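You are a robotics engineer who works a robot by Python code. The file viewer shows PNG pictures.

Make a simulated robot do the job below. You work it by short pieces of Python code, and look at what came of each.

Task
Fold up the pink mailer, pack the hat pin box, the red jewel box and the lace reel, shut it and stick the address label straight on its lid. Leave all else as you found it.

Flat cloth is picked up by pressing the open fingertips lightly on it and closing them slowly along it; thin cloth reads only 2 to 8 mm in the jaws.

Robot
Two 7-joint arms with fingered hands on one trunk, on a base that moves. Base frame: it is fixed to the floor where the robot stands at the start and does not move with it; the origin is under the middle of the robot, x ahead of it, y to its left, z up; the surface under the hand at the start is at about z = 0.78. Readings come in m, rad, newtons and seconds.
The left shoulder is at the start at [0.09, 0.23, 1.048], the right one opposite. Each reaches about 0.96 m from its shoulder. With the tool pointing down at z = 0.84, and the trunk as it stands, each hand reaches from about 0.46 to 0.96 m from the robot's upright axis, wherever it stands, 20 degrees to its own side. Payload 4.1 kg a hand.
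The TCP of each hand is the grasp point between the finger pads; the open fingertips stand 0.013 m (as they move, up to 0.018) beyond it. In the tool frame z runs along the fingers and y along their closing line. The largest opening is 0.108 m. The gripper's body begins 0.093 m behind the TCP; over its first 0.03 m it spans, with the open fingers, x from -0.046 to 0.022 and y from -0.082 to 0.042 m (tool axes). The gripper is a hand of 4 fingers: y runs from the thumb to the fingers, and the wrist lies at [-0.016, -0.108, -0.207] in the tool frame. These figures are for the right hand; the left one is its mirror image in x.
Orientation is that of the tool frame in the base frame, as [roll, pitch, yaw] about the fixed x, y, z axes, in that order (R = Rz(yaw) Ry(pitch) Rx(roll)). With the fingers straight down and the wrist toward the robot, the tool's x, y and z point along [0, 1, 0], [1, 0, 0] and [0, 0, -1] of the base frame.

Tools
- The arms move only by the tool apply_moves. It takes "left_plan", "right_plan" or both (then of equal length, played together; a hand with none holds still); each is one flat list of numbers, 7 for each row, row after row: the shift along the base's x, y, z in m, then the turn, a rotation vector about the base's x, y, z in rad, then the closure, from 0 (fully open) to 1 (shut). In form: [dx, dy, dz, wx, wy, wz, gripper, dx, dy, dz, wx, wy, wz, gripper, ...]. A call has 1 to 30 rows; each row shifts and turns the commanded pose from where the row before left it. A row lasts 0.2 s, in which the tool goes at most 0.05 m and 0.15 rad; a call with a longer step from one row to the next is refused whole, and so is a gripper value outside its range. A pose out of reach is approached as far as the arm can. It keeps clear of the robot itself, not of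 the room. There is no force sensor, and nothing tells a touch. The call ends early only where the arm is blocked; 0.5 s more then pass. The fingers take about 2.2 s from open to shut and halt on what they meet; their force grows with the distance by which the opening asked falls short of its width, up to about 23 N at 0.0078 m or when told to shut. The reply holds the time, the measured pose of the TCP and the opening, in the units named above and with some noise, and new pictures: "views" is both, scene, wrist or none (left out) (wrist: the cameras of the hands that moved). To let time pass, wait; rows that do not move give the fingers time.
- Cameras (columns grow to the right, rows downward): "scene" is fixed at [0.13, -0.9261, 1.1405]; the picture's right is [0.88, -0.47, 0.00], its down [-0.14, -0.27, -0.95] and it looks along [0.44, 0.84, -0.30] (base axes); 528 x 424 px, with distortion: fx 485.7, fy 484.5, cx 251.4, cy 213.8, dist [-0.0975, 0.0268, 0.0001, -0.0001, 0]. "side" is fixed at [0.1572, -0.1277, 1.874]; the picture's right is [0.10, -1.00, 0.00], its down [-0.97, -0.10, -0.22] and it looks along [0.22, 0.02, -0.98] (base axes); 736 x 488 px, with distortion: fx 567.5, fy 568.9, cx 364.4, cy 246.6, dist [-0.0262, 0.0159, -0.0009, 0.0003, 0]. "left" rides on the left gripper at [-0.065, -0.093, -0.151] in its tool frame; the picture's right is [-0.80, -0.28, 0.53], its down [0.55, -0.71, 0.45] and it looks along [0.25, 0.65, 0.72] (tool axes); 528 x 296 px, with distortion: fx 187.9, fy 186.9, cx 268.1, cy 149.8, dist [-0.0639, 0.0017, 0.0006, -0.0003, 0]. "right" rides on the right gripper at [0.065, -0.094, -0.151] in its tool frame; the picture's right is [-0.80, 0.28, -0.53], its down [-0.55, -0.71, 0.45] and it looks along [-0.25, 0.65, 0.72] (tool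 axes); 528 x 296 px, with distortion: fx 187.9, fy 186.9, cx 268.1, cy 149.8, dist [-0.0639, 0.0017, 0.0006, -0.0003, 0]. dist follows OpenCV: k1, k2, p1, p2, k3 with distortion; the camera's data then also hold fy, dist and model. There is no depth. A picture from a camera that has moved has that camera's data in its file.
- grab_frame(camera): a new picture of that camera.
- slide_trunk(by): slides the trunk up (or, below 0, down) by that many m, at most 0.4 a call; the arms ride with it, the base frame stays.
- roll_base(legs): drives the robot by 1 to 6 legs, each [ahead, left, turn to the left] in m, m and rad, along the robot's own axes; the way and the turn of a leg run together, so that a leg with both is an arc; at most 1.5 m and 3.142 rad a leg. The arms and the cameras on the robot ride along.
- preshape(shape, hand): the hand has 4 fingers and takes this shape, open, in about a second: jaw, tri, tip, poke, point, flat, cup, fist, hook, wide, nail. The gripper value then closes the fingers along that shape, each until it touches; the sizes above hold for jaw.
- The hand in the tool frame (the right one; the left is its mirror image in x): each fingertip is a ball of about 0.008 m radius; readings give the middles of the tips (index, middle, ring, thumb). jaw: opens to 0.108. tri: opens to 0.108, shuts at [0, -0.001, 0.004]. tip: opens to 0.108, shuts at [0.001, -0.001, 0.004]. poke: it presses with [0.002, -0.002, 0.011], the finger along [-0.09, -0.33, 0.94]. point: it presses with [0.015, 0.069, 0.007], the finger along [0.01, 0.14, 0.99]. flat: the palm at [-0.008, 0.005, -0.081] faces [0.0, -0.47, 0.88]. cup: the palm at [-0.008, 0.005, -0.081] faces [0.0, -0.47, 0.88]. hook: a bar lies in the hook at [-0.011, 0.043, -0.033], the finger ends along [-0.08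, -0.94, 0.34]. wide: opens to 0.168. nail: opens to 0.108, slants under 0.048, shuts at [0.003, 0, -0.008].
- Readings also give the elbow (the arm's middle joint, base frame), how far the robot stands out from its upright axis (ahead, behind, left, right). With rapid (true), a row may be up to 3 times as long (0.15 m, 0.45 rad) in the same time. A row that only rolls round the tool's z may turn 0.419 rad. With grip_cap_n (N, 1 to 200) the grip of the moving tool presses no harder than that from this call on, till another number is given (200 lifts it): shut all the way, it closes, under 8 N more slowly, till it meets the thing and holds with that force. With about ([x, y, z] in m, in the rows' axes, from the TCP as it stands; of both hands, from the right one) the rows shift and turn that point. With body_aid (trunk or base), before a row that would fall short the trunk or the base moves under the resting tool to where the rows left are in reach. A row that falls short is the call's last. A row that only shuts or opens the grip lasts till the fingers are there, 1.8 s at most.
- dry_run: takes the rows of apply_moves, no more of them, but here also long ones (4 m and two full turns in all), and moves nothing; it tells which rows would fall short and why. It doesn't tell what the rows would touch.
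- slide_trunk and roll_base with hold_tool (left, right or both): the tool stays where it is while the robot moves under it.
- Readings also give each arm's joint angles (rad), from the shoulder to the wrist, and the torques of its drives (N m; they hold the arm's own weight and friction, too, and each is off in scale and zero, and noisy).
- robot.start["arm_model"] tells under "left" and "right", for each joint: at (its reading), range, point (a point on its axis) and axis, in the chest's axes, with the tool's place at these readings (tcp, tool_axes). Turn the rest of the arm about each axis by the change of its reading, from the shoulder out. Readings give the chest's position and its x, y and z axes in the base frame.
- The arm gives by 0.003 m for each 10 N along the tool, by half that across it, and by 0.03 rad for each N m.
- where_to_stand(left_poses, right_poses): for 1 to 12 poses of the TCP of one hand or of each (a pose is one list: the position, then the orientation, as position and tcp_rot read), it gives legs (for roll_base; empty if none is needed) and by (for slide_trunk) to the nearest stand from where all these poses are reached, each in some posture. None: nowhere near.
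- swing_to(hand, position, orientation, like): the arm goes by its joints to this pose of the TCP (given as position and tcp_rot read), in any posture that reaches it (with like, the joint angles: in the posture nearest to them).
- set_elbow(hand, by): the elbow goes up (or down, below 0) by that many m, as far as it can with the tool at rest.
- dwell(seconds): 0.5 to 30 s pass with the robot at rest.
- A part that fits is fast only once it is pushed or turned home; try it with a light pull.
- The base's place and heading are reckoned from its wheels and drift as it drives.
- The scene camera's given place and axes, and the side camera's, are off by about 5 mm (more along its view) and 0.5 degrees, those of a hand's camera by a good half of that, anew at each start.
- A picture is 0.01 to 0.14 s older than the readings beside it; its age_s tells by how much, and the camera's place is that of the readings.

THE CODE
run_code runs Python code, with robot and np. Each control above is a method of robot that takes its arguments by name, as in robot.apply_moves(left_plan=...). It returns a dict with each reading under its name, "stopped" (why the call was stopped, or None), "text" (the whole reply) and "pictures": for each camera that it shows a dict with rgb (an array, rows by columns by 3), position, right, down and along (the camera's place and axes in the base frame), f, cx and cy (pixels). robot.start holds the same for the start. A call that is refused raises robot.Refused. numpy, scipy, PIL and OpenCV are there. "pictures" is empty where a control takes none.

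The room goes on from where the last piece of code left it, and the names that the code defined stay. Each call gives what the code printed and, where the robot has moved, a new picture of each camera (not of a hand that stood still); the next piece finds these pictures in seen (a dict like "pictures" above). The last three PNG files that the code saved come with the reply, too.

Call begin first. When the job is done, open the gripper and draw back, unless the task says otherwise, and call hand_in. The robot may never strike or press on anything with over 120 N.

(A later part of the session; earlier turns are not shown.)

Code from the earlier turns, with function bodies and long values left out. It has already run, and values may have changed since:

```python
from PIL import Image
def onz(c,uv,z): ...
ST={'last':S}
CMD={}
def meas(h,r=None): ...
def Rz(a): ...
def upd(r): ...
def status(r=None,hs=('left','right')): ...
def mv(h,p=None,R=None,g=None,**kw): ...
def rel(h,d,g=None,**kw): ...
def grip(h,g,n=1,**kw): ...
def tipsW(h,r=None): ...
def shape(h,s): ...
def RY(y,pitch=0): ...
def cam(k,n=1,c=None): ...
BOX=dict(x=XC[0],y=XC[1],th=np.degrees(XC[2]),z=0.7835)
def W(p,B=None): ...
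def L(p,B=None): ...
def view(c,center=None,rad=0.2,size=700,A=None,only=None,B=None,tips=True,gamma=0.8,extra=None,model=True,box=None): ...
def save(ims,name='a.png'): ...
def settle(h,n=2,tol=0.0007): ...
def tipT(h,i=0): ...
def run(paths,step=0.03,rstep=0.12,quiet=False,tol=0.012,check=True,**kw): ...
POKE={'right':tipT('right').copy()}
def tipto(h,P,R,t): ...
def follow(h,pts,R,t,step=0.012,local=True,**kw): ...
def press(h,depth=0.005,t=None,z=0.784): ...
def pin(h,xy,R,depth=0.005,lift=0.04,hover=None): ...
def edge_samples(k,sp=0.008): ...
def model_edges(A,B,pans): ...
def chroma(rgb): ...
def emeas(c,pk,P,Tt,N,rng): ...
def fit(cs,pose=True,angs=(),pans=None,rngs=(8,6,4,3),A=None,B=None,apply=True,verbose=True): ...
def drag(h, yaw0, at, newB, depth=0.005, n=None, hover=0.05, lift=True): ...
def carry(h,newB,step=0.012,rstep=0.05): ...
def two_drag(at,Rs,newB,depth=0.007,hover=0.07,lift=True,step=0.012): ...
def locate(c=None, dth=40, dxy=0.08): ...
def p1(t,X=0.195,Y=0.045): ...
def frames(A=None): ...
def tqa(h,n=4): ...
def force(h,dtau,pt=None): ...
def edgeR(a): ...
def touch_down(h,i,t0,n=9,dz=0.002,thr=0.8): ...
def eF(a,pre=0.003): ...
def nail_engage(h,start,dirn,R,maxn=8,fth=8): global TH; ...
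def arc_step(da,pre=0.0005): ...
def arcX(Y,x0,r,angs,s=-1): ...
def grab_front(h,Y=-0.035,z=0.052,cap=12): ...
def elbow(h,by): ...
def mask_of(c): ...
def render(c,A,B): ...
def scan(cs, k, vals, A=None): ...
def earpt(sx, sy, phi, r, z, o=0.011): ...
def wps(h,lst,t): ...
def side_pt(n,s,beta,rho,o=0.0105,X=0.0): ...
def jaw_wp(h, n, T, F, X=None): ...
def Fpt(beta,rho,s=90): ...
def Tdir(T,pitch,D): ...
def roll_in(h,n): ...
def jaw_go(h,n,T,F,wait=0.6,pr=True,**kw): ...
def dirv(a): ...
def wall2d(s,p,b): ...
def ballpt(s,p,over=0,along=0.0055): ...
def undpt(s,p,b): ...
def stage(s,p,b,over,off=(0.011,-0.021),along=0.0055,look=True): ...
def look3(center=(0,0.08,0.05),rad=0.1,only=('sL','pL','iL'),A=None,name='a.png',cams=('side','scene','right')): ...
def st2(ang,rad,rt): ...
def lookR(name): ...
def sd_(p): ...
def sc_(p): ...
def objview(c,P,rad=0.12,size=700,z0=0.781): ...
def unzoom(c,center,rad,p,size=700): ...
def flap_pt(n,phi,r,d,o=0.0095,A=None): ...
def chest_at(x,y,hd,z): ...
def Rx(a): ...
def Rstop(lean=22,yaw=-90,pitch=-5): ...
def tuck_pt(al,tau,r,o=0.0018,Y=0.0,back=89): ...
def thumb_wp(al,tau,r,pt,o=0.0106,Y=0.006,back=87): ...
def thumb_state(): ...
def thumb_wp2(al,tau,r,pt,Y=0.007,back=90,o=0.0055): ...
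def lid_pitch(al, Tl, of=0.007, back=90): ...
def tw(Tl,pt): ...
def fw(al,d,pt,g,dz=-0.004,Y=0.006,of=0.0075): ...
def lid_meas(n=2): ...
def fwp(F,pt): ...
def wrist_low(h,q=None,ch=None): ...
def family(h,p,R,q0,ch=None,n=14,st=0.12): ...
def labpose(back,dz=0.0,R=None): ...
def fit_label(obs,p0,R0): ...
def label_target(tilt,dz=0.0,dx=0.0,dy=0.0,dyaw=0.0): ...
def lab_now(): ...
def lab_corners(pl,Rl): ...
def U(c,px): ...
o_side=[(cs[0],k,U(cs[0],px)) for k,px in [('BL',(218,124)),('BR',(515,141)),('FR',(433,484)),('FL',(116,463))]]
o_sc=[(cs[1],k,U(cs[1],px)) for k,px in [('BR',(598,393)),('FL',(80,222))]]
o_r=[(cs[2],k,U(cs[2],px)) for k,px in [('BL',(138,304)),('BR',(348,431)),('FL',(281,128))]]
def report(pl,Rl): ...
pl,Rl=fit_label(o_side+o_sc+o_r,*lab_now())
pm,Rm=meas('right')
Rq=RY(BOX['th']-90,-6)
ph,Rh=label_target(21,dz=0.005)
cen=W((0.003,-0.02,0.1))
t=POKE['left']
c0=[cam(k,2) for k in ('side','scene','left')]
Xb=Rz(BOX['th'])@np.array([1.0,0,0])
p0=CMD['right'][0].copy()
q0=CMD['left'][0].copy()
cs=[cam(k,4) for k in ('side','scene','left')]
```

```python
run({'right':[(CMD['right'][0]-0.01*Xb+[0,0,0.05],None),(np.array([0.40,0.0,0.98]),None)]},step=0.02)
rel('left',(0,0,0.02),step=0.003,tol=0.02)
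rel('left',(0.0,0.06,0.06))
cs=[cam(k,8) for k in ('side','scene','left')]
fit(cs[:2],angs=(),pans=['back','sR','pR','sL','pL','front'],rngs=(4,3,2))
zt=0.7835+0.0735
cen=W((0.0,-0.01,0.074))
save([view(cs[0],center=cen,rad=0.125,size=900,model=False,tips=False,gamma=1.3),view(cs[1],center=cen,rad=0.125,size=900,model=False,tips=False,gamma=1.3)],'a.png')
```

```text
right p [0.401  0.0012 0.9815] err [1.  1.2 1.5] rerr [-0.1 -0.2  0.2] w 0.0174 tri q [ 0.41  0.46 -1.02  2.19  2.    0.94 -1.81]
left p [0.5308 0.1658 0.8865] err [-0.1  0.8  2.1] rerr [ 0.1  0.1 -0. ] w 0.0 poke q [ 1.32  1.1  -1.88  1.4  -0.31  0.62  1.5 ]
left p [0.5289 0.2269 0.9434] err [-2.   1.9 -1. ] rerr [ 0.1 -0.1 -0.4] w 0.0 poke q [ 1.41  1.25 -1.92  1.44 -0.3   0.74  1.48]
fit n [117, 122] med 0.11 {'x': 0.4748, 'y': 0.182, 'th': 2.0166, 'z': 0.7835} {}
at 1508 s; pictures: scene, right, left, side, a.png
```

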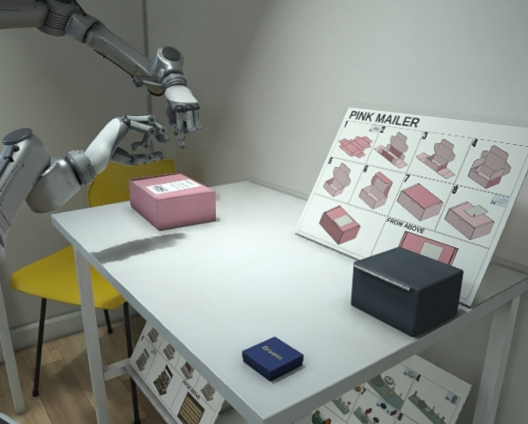

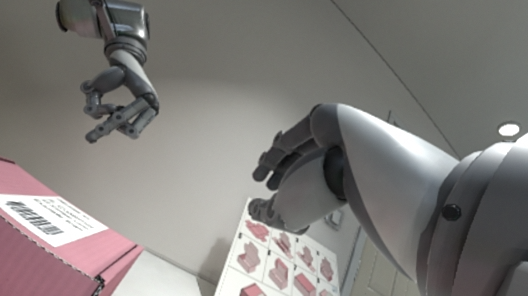

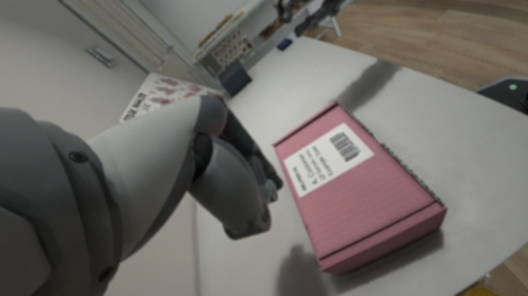

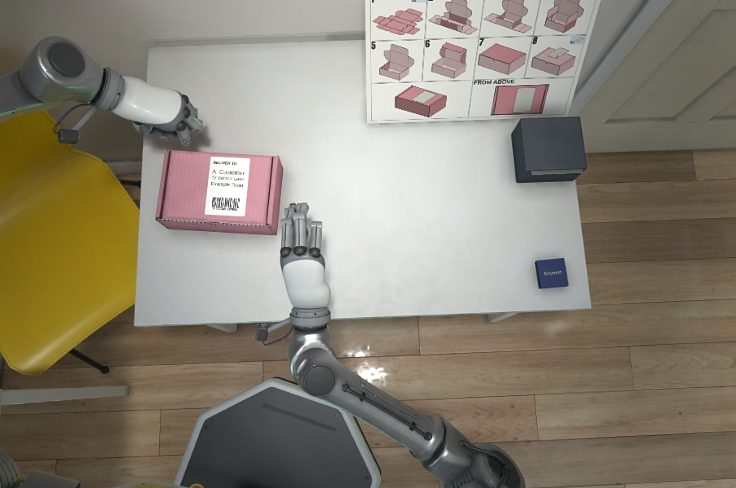

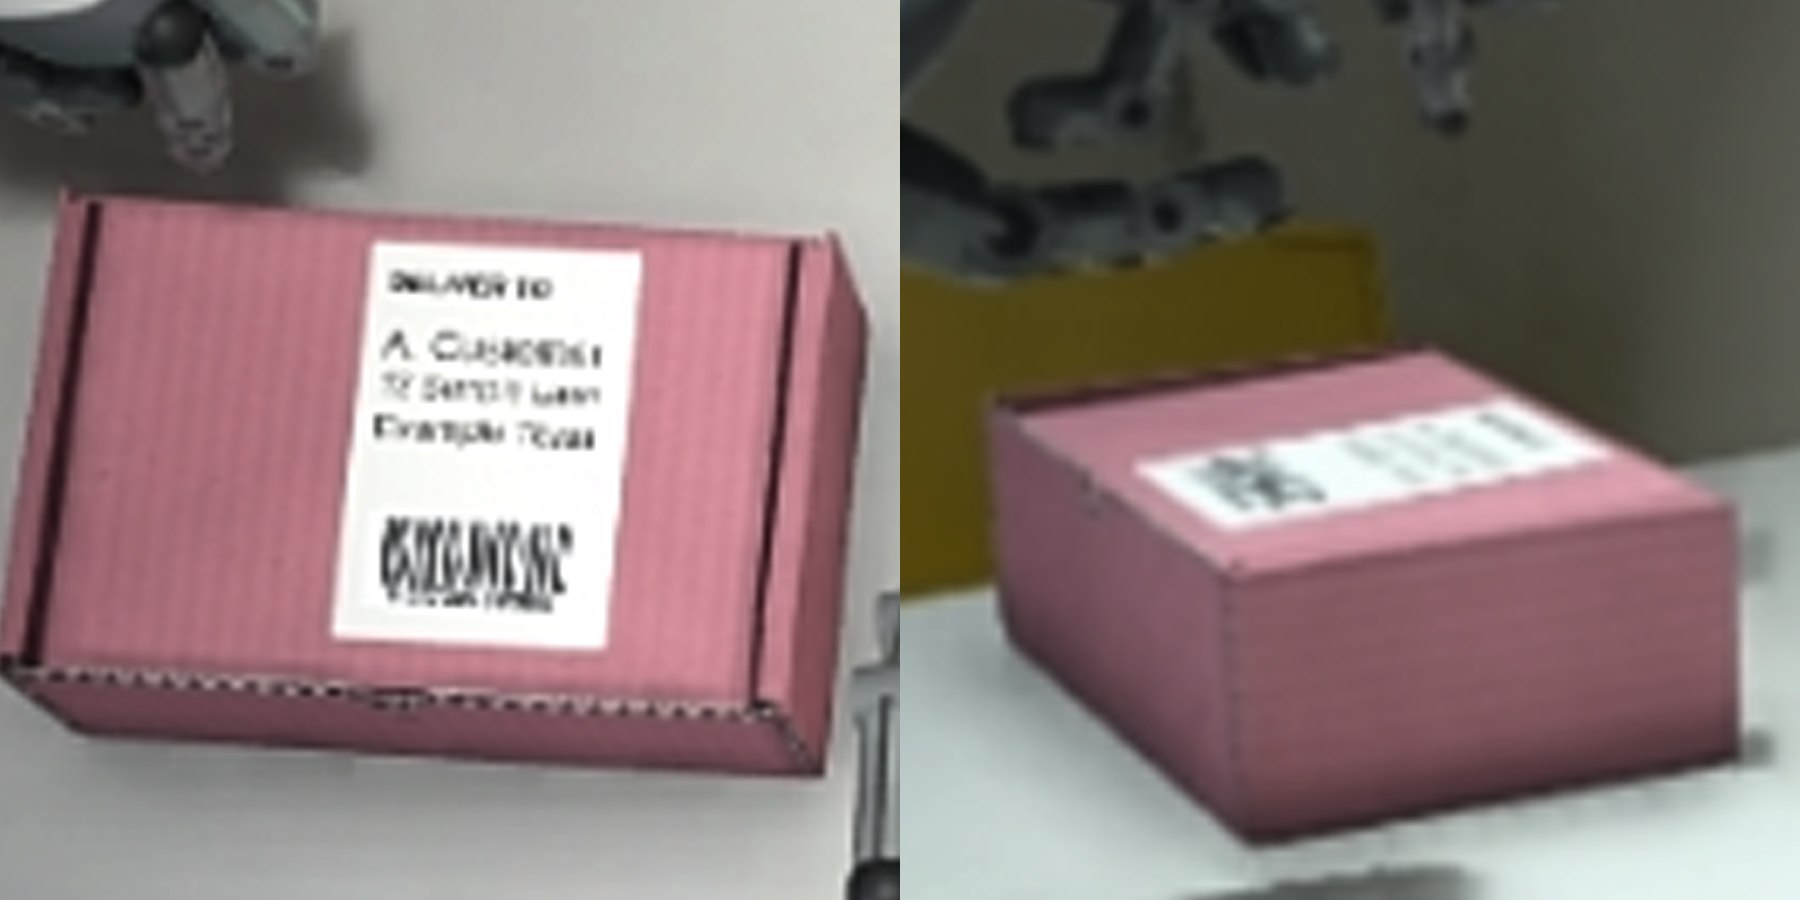

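```python
def lab_on_lid(c,pxs,rad=0.125,size=900):
    P=np.array([L(onz(c,unzoom(c,cen,rad,px,size),0.7835+z))[0] for px,z in zip(pxs,(0.0745,0.0745,0.0725,0.0725))])
    a=[np.degrees(np.arctan2(*(P[0]-P[3])[[1,0]])),np.degrees(np.arctan2(*(P[1]-P[2])[[1,0]])),-np.degrees(np.arctan2(*(P[0]-P[1])[[0,1]])),-np.degrees(np.arctan2(*(P[3]-P[2])[[0,1]]))]
    print(P.round(4),'centre',P.mean(0).round(4),'angles',np.round(a,1)); return P
PL=lab_on_lid(cs[0],[(373,241),(642,252),(606,648),(333,635)])
ref_side=cs[0]
def press_lid(X,Y,want=4.5,hold=1.0):
    Rq=RY(BOX['th']-90,-14); t=POKE['left']
    run({'left':[(tipto('left',W((X,Y,0.097)),Rq,t),Rq)]},step=0.02,quiet=True); settle('left')
    mv('left',tipto('left',W((X,Y,0.079)),Rq,t),Rq,step=0.005,quiet=True)
    for i in range(5):
        e=np.mean([(meas('left',upd(robot.dwell(seconds=0.5)))[0]-CMD['left'][0])*1000 for j in range(1)],0)
        if e[2]>want: break
        rel('left',(0,0,-0.002),step=0.002,quiet=True)
    upd(robot.dwell(seconds=hold))
    print((X,Y),'tip',L(tipsW('left')[0]).round(4),'err',e.round(1),'bend',((tipT('left')-t)*1000).round(1))
    mv('left',tipto('left',W((X,Y,0.097)),Rq,t),Rq,step=0.006,quiet=True,tol=0.02)
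c0=PL.mean(0)
press_lid(c0[0],c0[1],hold=2.0)
c=cam('side',4); save([view(c,center=cen,rad=0.125,size=700,model=False,gamma=1.3,extra=W(PL)),view(cam('left',3),center=cen,rad=0.125,size=700,model=False,extra=W(PL))],'a.png')
```

```text
[[ 0.0599  0.0187  0.0745]
 [ 0.0611 -0.0575  0.0745]
 [-0.0538 -0.0591  0.0725]
 [-0.0546  0.0166  0.0725]] centre [ 0.0032 -0.0203  0.0735] angles [1.  0.8 0.9 0.6]
(np.float64(0.0031671763440222437), np.float64(-0.02032576633067953)) tip [ 0.0029 -0.0173  0.0775] err [-0.6  1.3  4.9] bend [ 0.2 -1.7 -0.2]
at 1519 s; pictures: scene, left, side, a.png
```

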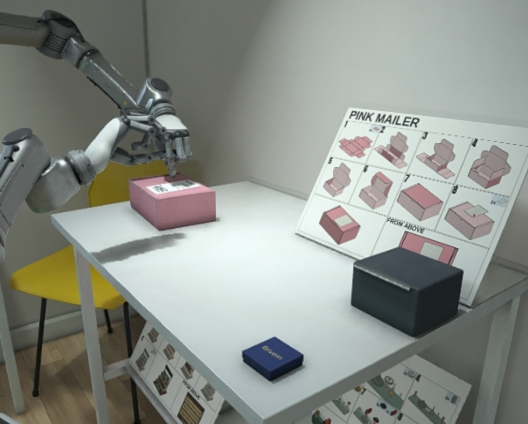

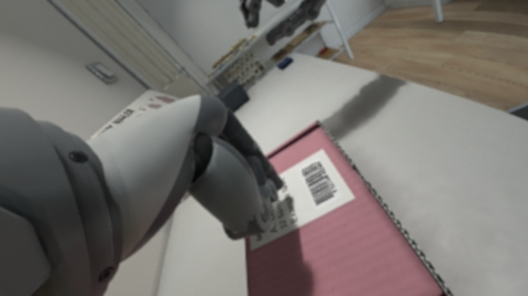

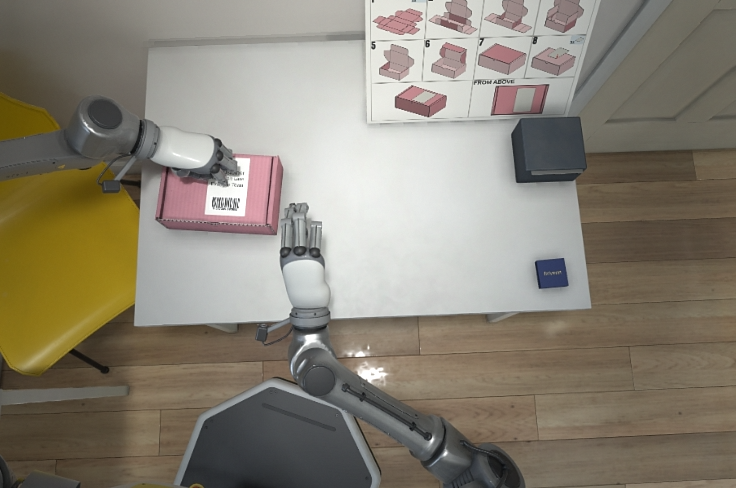

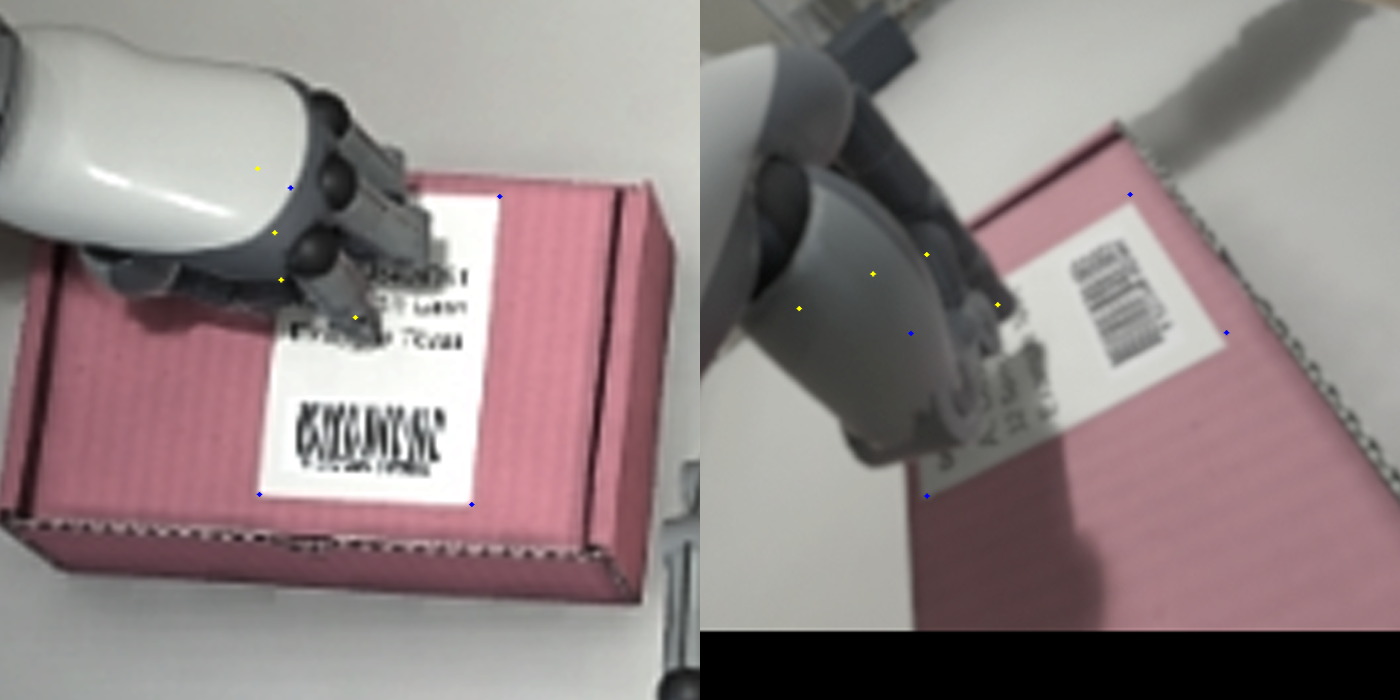

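```python
mv('right',np.array([0.40,-0.15,1.0]),None)
for dx,dy in [(0.043,0.025),(0.043,-0.025),(0.0,-0.025),(-0.043,-0.025),(-0.043,0.0),(-0.043,0.025),(0.0,0.025),(0.022,0.0),(-0.022,0.0)]:
    press_lid(round(c0[0]+dx,4),round(c0[1]+dy,4),hold=1.0)
rel('left',(0.03,0.1,0.07))
cs=[cam(k,8) for k in ('side','scene','left')]
fit(cs[:2],angs=(),pans=['back','sR','pR','sL','pL','front'],rngs=(4,3,2))
save([view(cs[0],center=cen,rad=0.125,size=900,model=False,tips=False,gamma=1.3,extra=W(PL)),view(cs[1],center=cen,rad=0.125,size=900,model=False,tips=False,gamma=1.0)],'a.png')
```

```text
right p [ 0.3987 -0.1487  0.998 ] err [-1.3  1.3 -2. ] rerr [-0.1 -0.2  0.1] w 0.0174 tri q [ 0.36  0.81 -0.86  2.3   2.07  0.84 -1.57]
(np.float64(0.0462), np.float64(0.0047)) tip [0.0467 0.0055 0.0804] err [-1.6 -1.1  5.7] bend [ 1.3 -1.7 -0.2]
(np.float64(0.0462), np.float64(-0.0453)) tip [ 0.0458 -0.0466  0.0788] err [-1.3 -0.6  5.6] bend [ 0.  -0.9  0.7]
(np.float64(0.0032), np.float64(-0.0453)) tip [ 0.0048 -0.0454  0.0781] err [0.5 0.1 5.3] bend [1.  0.2 0.2]
(np.float64(-0.0398), np.float64(-0.0453)) tip [-0.0403 -0.0437  0.0765] err [ 0.2 -2.9  4.8] bend [ 0.7 -1.3 -0.6]
(np.float64(-0.0398), np.float64(-0.0203)) tip [-0.0414 -0.0185  0.0759] err [-2.2 -1.3  5.3] bend [ 0.3 -3.3 -1.2]
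(np.float64(-0.0398), np.float64(0.0047)) tip [-0.0366  0.0017  0.0761] err [0.3 0.1 5.3] bend [1.2 0.7 0.7]
(np.float64(0.0032), np.float64(0.0047)) tip [0.002  0.0021 0.079 ] err [-1.1 -2.5  5.7] bend [-0.1  0.2 -0.3]
(np.float64(0.0252), np.float64(-0.0203)) tip [ 0.0265 -0.0198  0.0781] err [ 0.5 -0.7  6.1] bend [ 0.6 -2.  -0.3]
(np.float64(-0.0188), np.float64(-0.0203)) tip [-0.018  -0.0195  0.077 ] err [-0.6  0.2  6.7] bend [ 1.4 -0.7  0.5]
left p [0.4905 0.2626 0.951 ] err [ 0.8 -0.5 -2.1] rerr [-0.2  0.2  0.2] w 0.0 poke q [ 1.23  1.41 -1.77  1.57 -0.22  0.76  1.32]
fit n [118, 121] med 0.10 {'x': 0.475, 'y': 0.1819, 'th': 2.0658, 'z': 0.7835} {}
at 1605 s; pictures: scene, right, left, side, a.png
```

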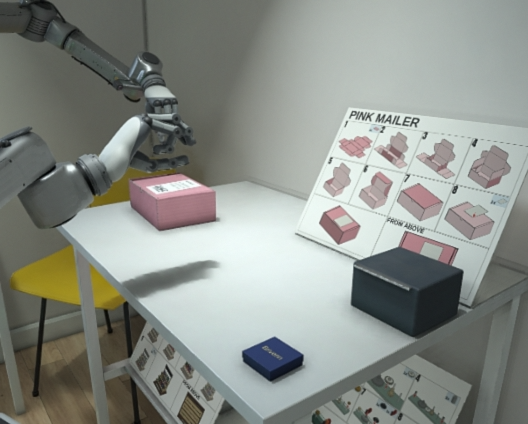

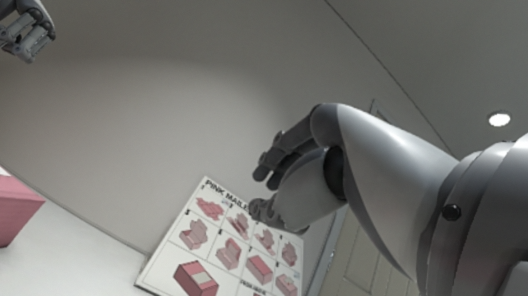

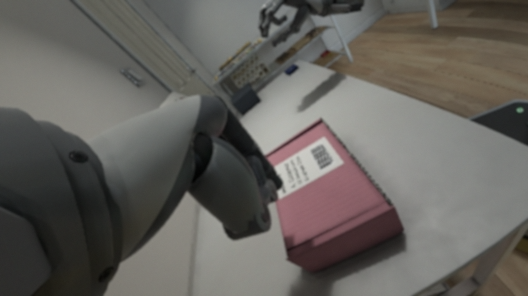

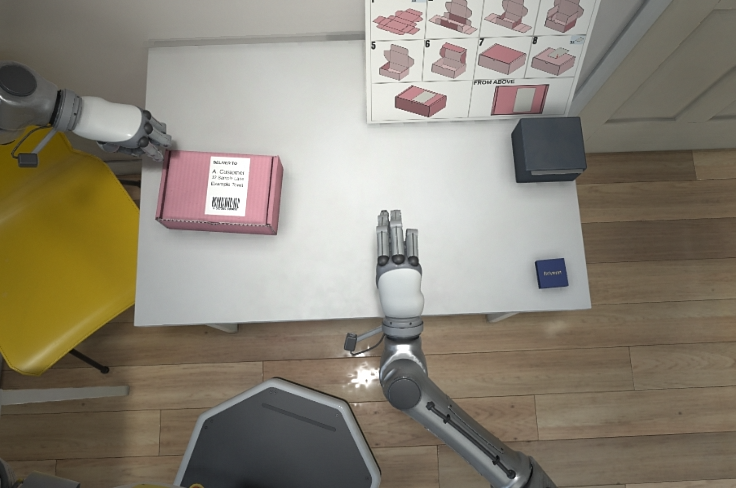

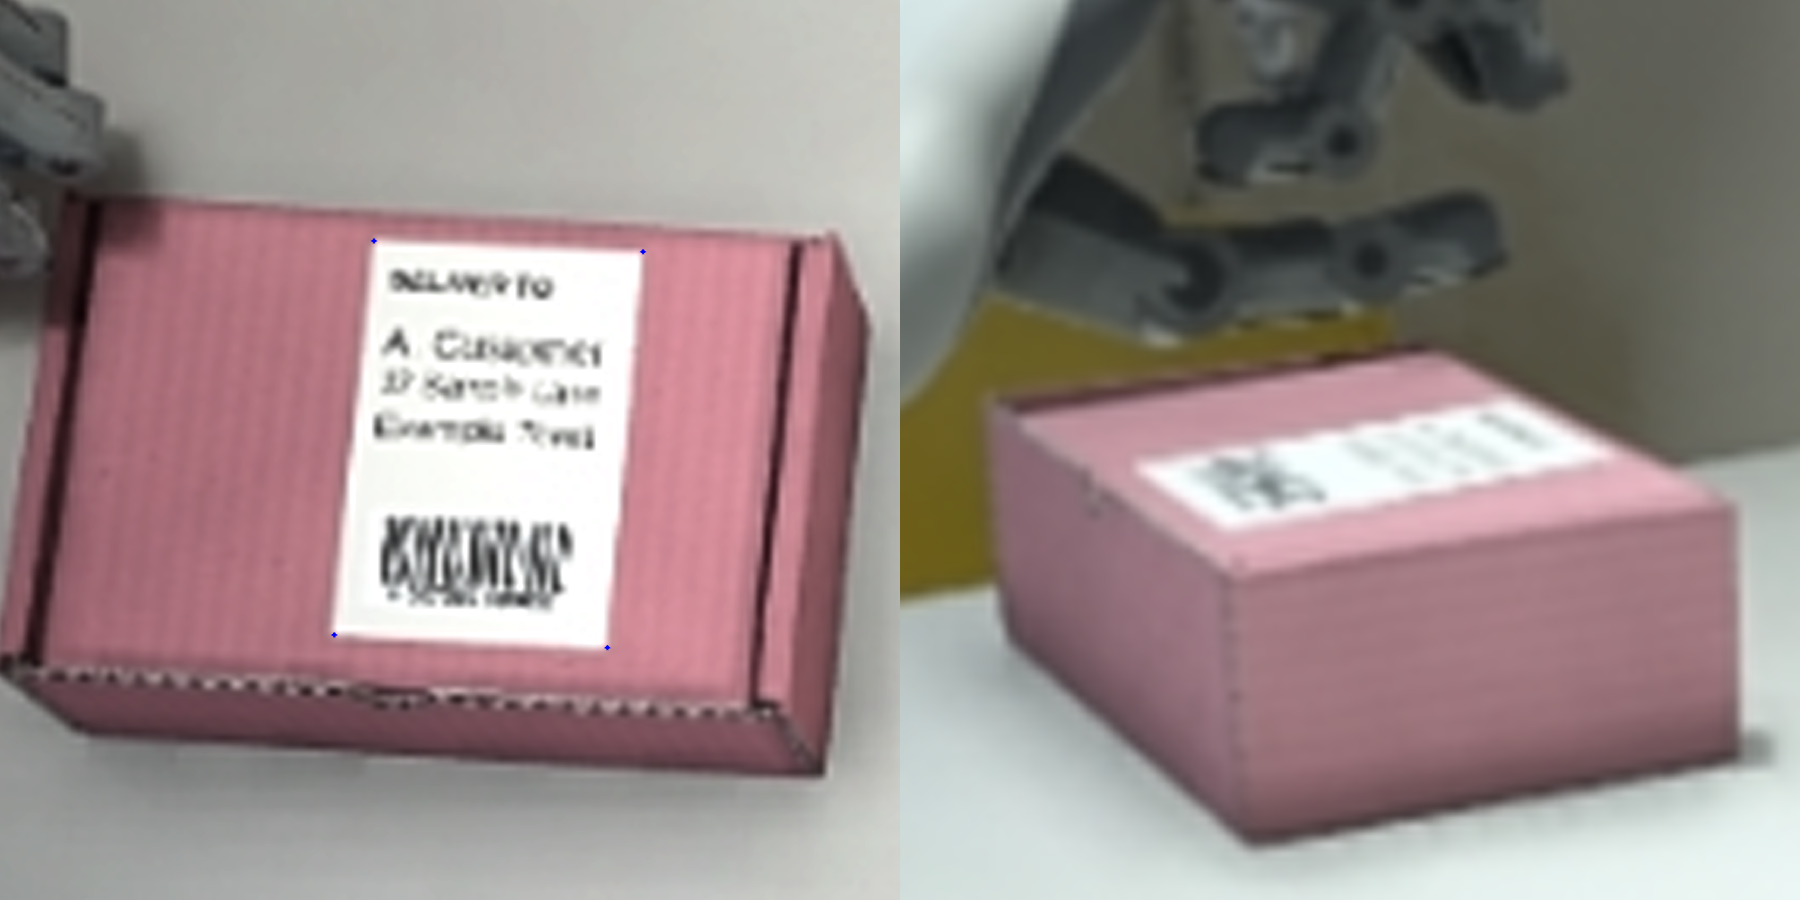

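```python
shape('left','jaw'); grip('left',0.3,1,grip_cap_n=8)
Rq=RY(BOX['th']-90,0)
run({'left':[(W((0.003,0.025,0.11)),Rq)]},step=0.02,quiet=True); settle('left')
mv('left',W((0.003,0.025,0.083)),Rq,step=0.005,quiet=True)
for i in range(5):
    e=(meas('left',upd(robot.dwell(seconds=0.5)))[0]-CMD['left'][0])*1000
    if e[2]>2.5: break
    rel('left',(0,0,-0.0015),step=0.002,quiet=True)
print(e.round(1),L(tipsW('left')).round(4))
c1=cam('side',4)
grip('left',0.37,1,grip_cap_n=8); upd(robot.dwell(seconds=1.0))
print(L(tipsW('left')).round(4),ST['last']['left_grip_width'])
c2=cam('side',4)
rel('left',(0,0,0.02),step=0.004,quiet=True)
rel('left',(0.0,0.15,0.08))
c3=cam('side',8); c4=cam('scene',4)
fit([c3,c4],angs=(),pans=['back','sR','pR','sL','pL','front'],rngs=(4,3,2))
save([view(c,center=cen,rad=0.125,size=600,model=False,tips=False,gamma=1.3,extra=W(PL)) for c in (c1,c2,c3)],'a.png')
```

```text
[-0.2 -1.9  2.8] [[-0.0064 -0.0219  0.08  ]
 [ 0.0126 -0.0217  0.079 ]
 [ 0.0295 -0.0237  0.0841]
 [ 0.0077  0.069   0.0798]]
[[-0.0069 -0.0203  0.0803]
 [ 0.0117 -0.0219  0.0798]
 [ 0.029  -0.0211  0.0849]
 [ 0.0081  0.0629  0.0793]] 0.0681
left p [0.4787 0.3564 0.9623] err [ 1.6 -0.6 -1.2] rerr [-0.3  0.  -0.3] w 0.0676 jaw q [ 1.42  1.52 -1.96  1.54 -0.44  0.86  1.45]
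fit n [118, 121] med 0.09 {'x': 0.475, 'y': 0.1819, 'th': 2.0662, 'z': 0.7835} {}
at 1621 s; pictures: scene, left, side, a.png
```

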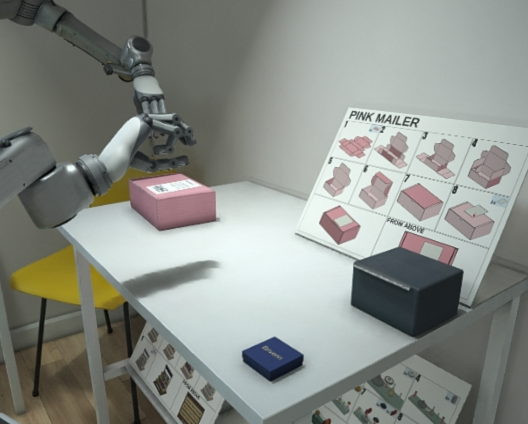

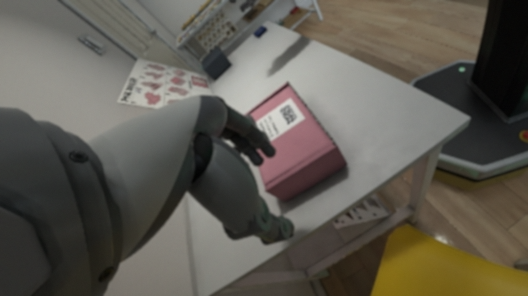

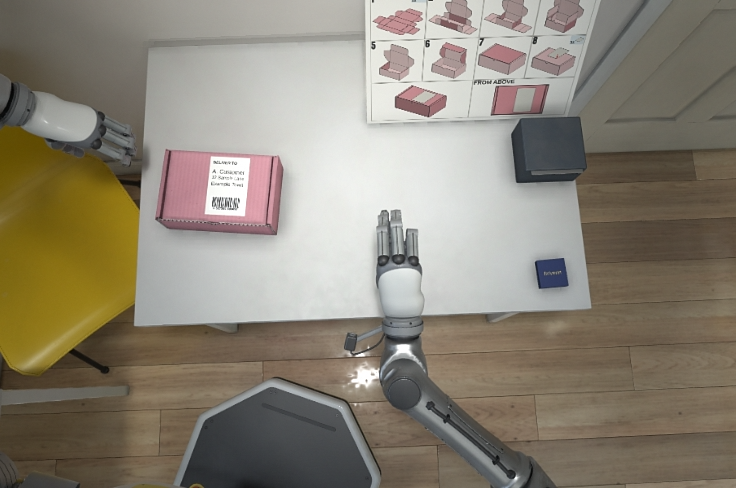

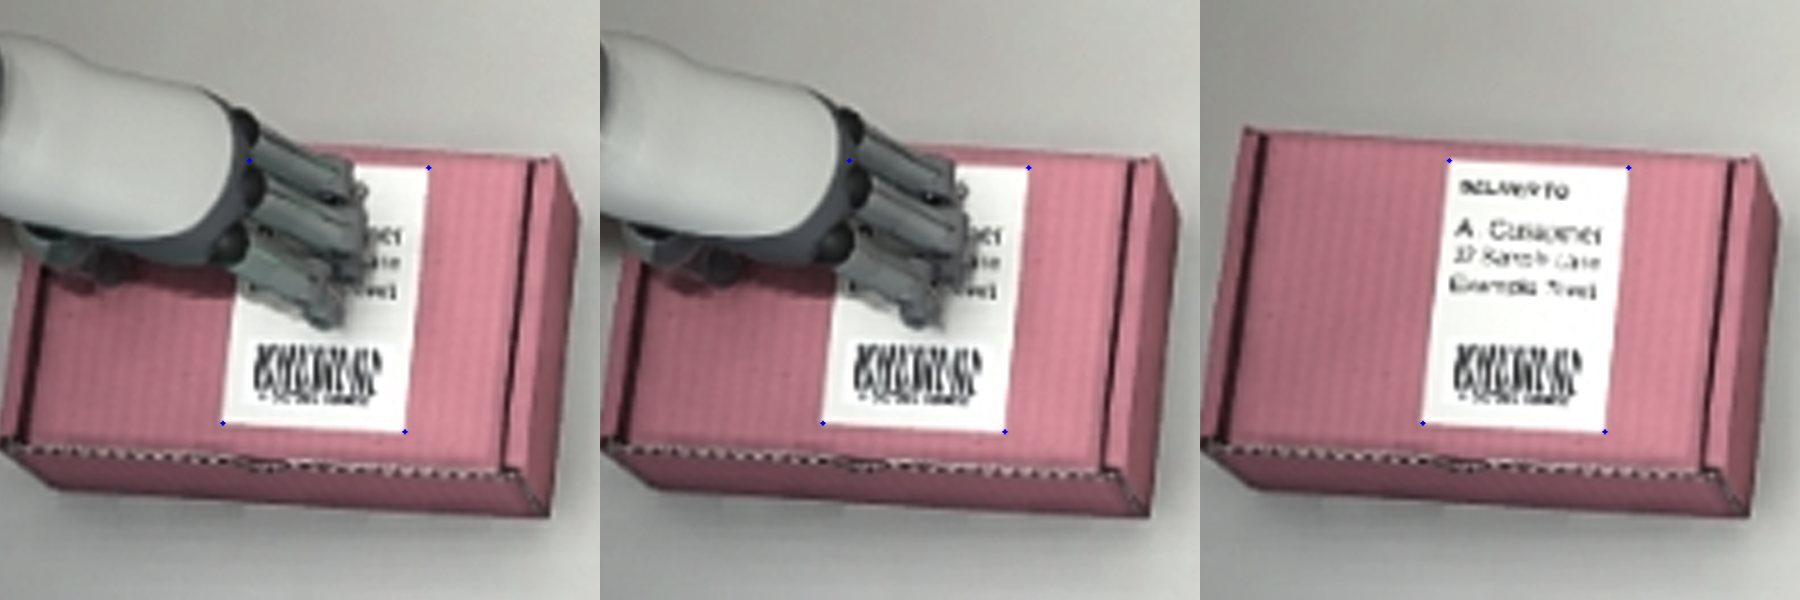

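```python
grip('left',0.5,1,grip_cap_n=8)
Rq=RY(BOX['th']-90,0)
run({'left':[(W((-0.002,-0.045,0.115)),Rq)]},step=0.02,quiet=True); settle('left')
mv('left',W((-0.002,-0.045,0.083)),Rq,step=0.005,quiet=True)
for i in range(5):
    e=(meas('left',upd(robot.dwell(seconds=0.5)))[0]-CMD['left'][0])*1000
    if e[2]>3.0: break
    rel('left',(0,0,-0.0015),step=0.002,quiet=True)
print(e.round(1),L(tipsW('left')).round(4))
c1=cam('side',4)
grip('left',0.58,1,grip_cap_n=8); upd(robot.dwell(seconds=1.0))
print(L(tipsW('left')).round(4),ST['last']['left_grip_width'],((meas('left')[0]-CMD['left'][0])*1000).round(1))
c2=cam('side',4)
rel('left',(0,0,0.02),step=0.004,quiet=True)
rel('left',(0.0,0.0,0.05),quiet=True); rel('left',(0.0,0.22,0.04))
c3=cam('side',8); c4=cam('scene',4)
fit([c3,c4],angs=(),pans=['back','sR','pR','sL','pL','front'],rngs=(4,3,2))
save([view(c,center=cen,rad=0.125,size=600,model=False,tips=False,gamma=1.3,extra=W(PL)) for c in (c1,c2,c3)],'a.png')
```

```text
[-2.  -2.2  4.2] [[-0.0138 -0.0822  0.0784]
 [ 0.0044 -0.0817  0.0781]
 [ 0.0229 -0.0835  0.0823]
 [-0.0009 -0.0124  0.0797]]
[[-0.0135 -0.0774  0.0786]
 [ 0.0062 -0.0773  0.0793]
 [ 0.0222 -0.0786  0.0832]
 [-0.0016 -0.0153  0.0799]] 0.0475 [-1.9 -2.8  4.9]
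left p [0.4717 0.358  0.974 ] err [-3.   1.1  2. ] rerr [-0.3  0.2 -0.2] w 0.0468 jaw q [ 1.44  1.55 -1.96  1.56 -0.46  0.87  1.48]
fit n [118, 121] med 0.10 {'x': 0.4749, 'y': 0.1819, 'th': 2.0393, 'z': 0.7835} {}
at 1638 s; pictures: scene, left, side, a.png
```

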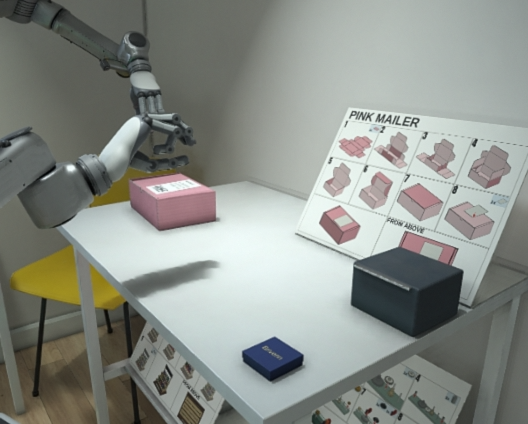

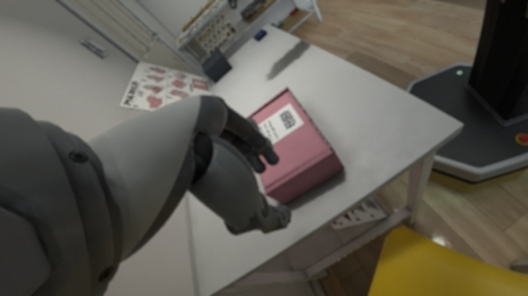

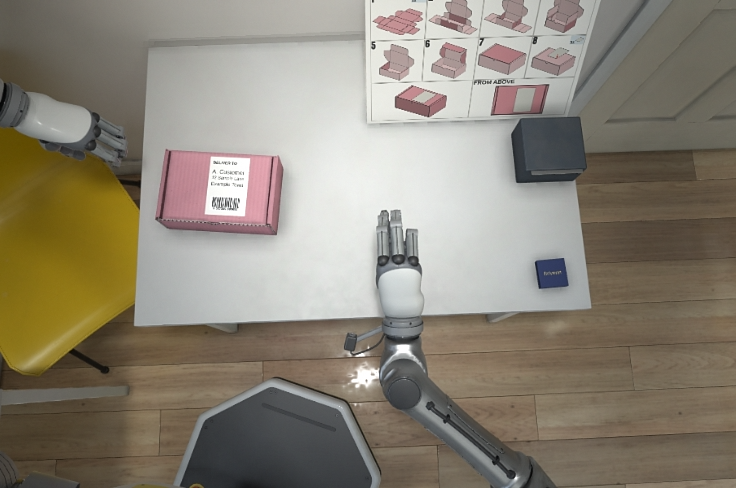

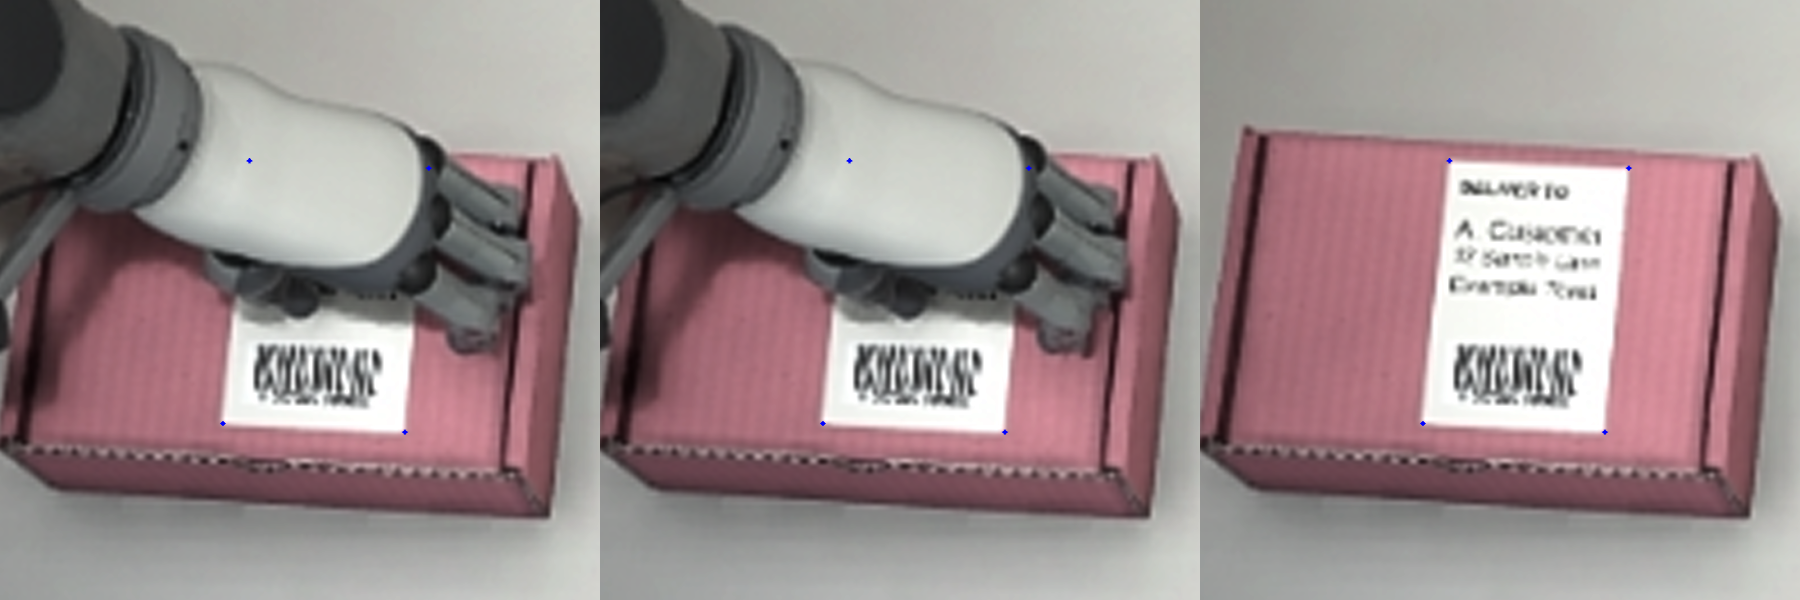

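```python
shape('right','jaw'); grip('left',0.0,1,grip_cap_n=200)
run({'left':[(np.array([0.36,0.45,1.08]),None)],'right':[(np.array([0.38,-0.24,1.08]),RY(0,-55))]},step=0.025)
upd(robot.dwell(seconds=20))
status()
cs=[cam(k,6) for k in ('side','scene')]
fit(cs,angs=(),pans=['back','sR','pR','sL','pL','front'],rngs=(4,3,2))
st=robot.start['pictures']
Image.fromarray(np.hstack([st['side']['rgb'],cs[0]['rgb']])).save('b.png')
Image.fromarray(np.hstack([st['scene']['rgb'],cs[1]['rgb']])).save('c.png')
save([view(cs[0],center=W((0,0,0.06)),rad=0.14,size=700,model=False,tips=False,gamma=1.1,extra=W(PL)),view(cs[1],center=W((0,0,0.05)),rad=0.14,size=700,model=False,tips=False,gamma=1.0)],'a.png')
```

```text
left p [0.3578 0.4507 1.0821] err [-2.2  0.7  2.1] rerr [-0.2  0.1 -0.2] w 0.105 jaw q [ 1.61  1.98 -1.94  1.77 -0.63  1.15  1.56]
right p [ 0.3811 -0.2383  1.0805] err [1.1 1.7 0.5] rerr [-0.1 -0.4  0.2] w 0.1048 jaw q [ 0.88  1.31 -1.04  2.51  2.86  1.16 -1.49]
left p [0.3575 0.4505 1.0818] err [-2.5  0.5  1.8] rerr [-0.2  0.2 -0.2] w 0.105 jaw q [ 1.6   1.98 -1.94  1.77 -0.63  1.15  1.56]
right p [ 0.3807 -0.2381  1.0803] err [0.7 1.9 0.3] rerr [-0.1 -0.3  0.2] w 0.1048 jaw q [ 0.88  1.31 -1.04  2.51  2.86  1.16 -1.49]
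fit n [118, 122] med 0.10 {'x': 0.4749, 'y': 0.1819, 'th': 2.0515, 'z': 0.7835} {}
at 1664 s; pictures: scene, right, left, side, b.png, c.png, a.png
```

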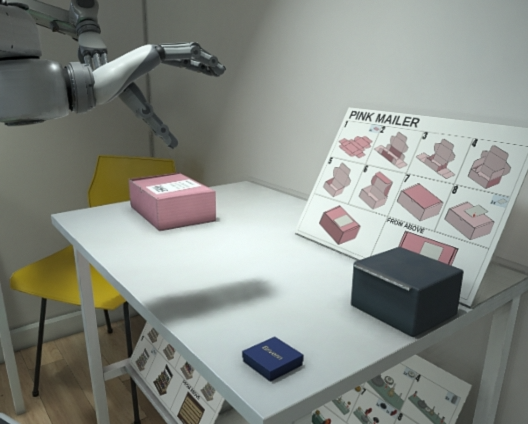

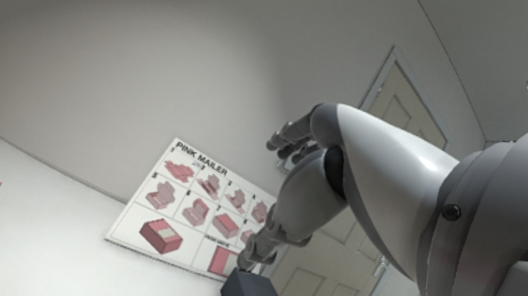

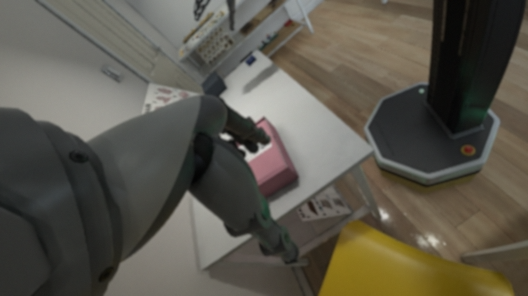

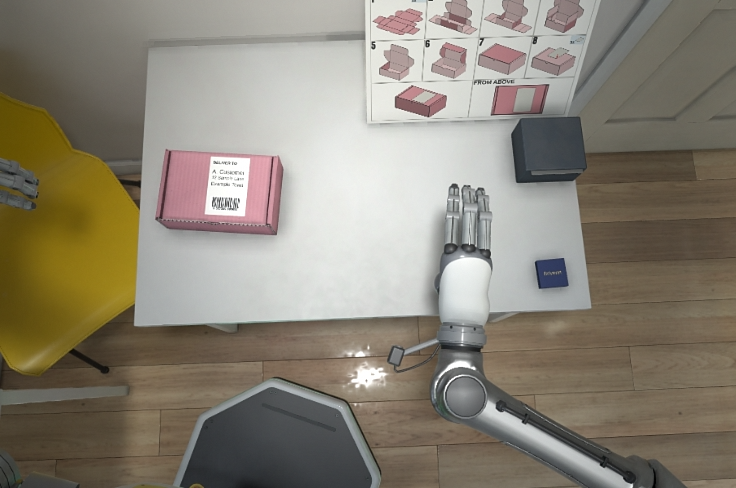

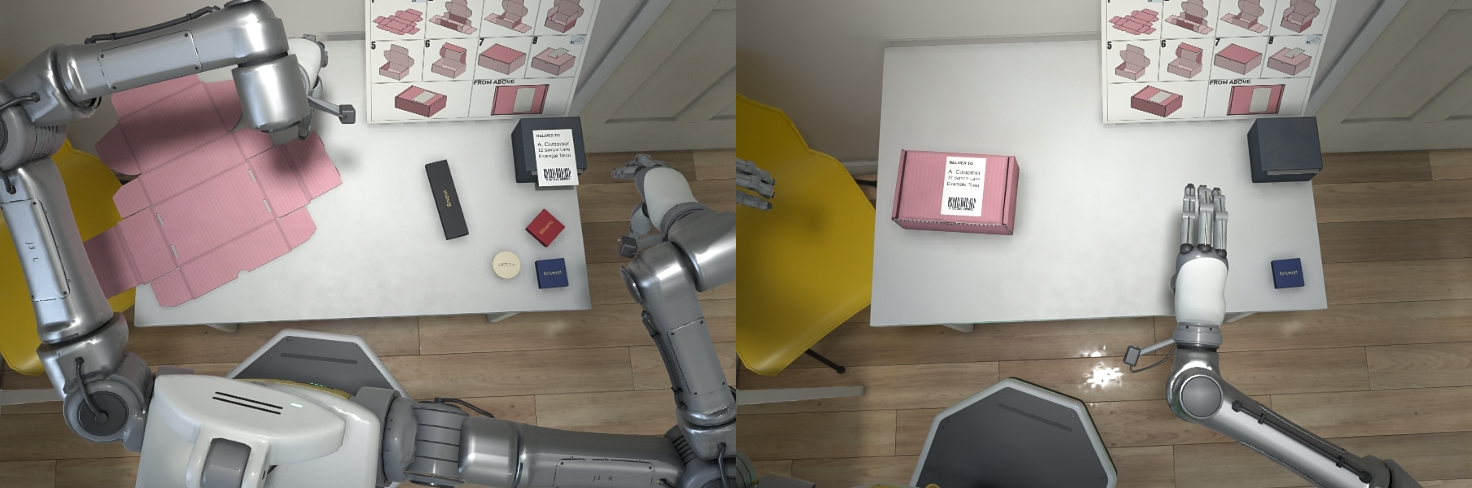

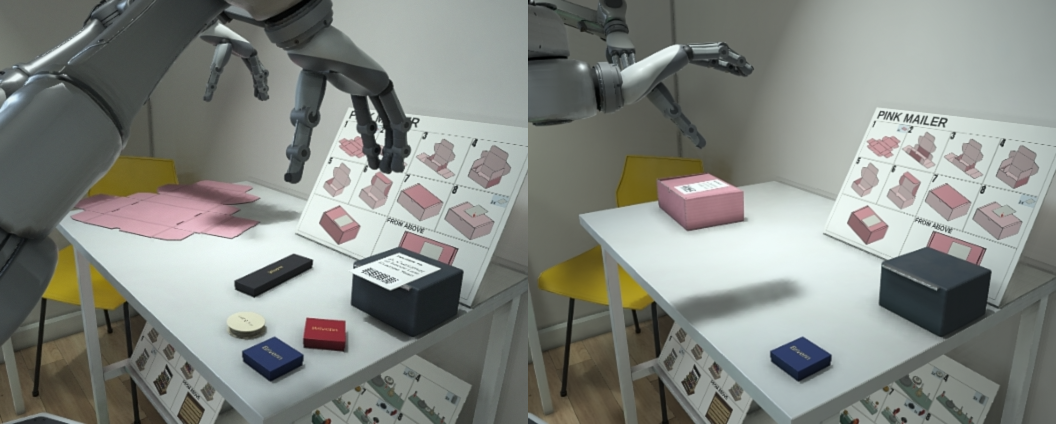

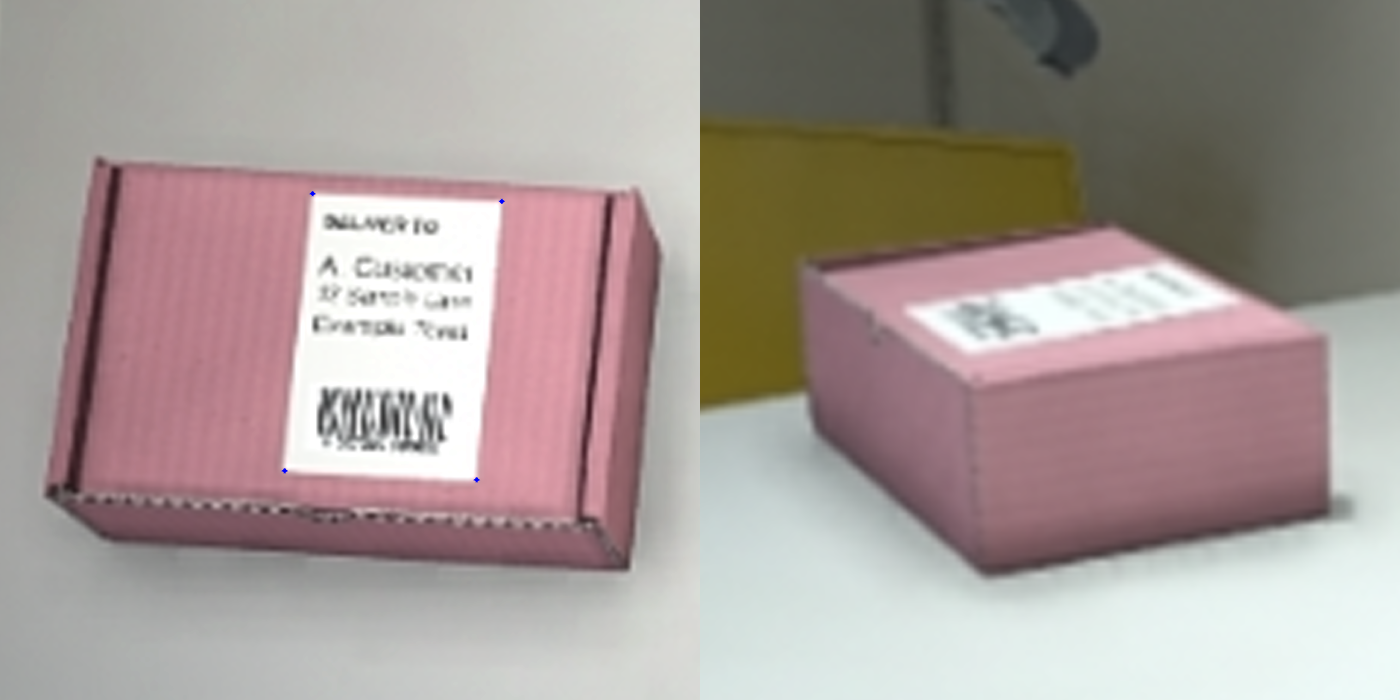

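Request:
hand_in()

```text
Handed in.
```

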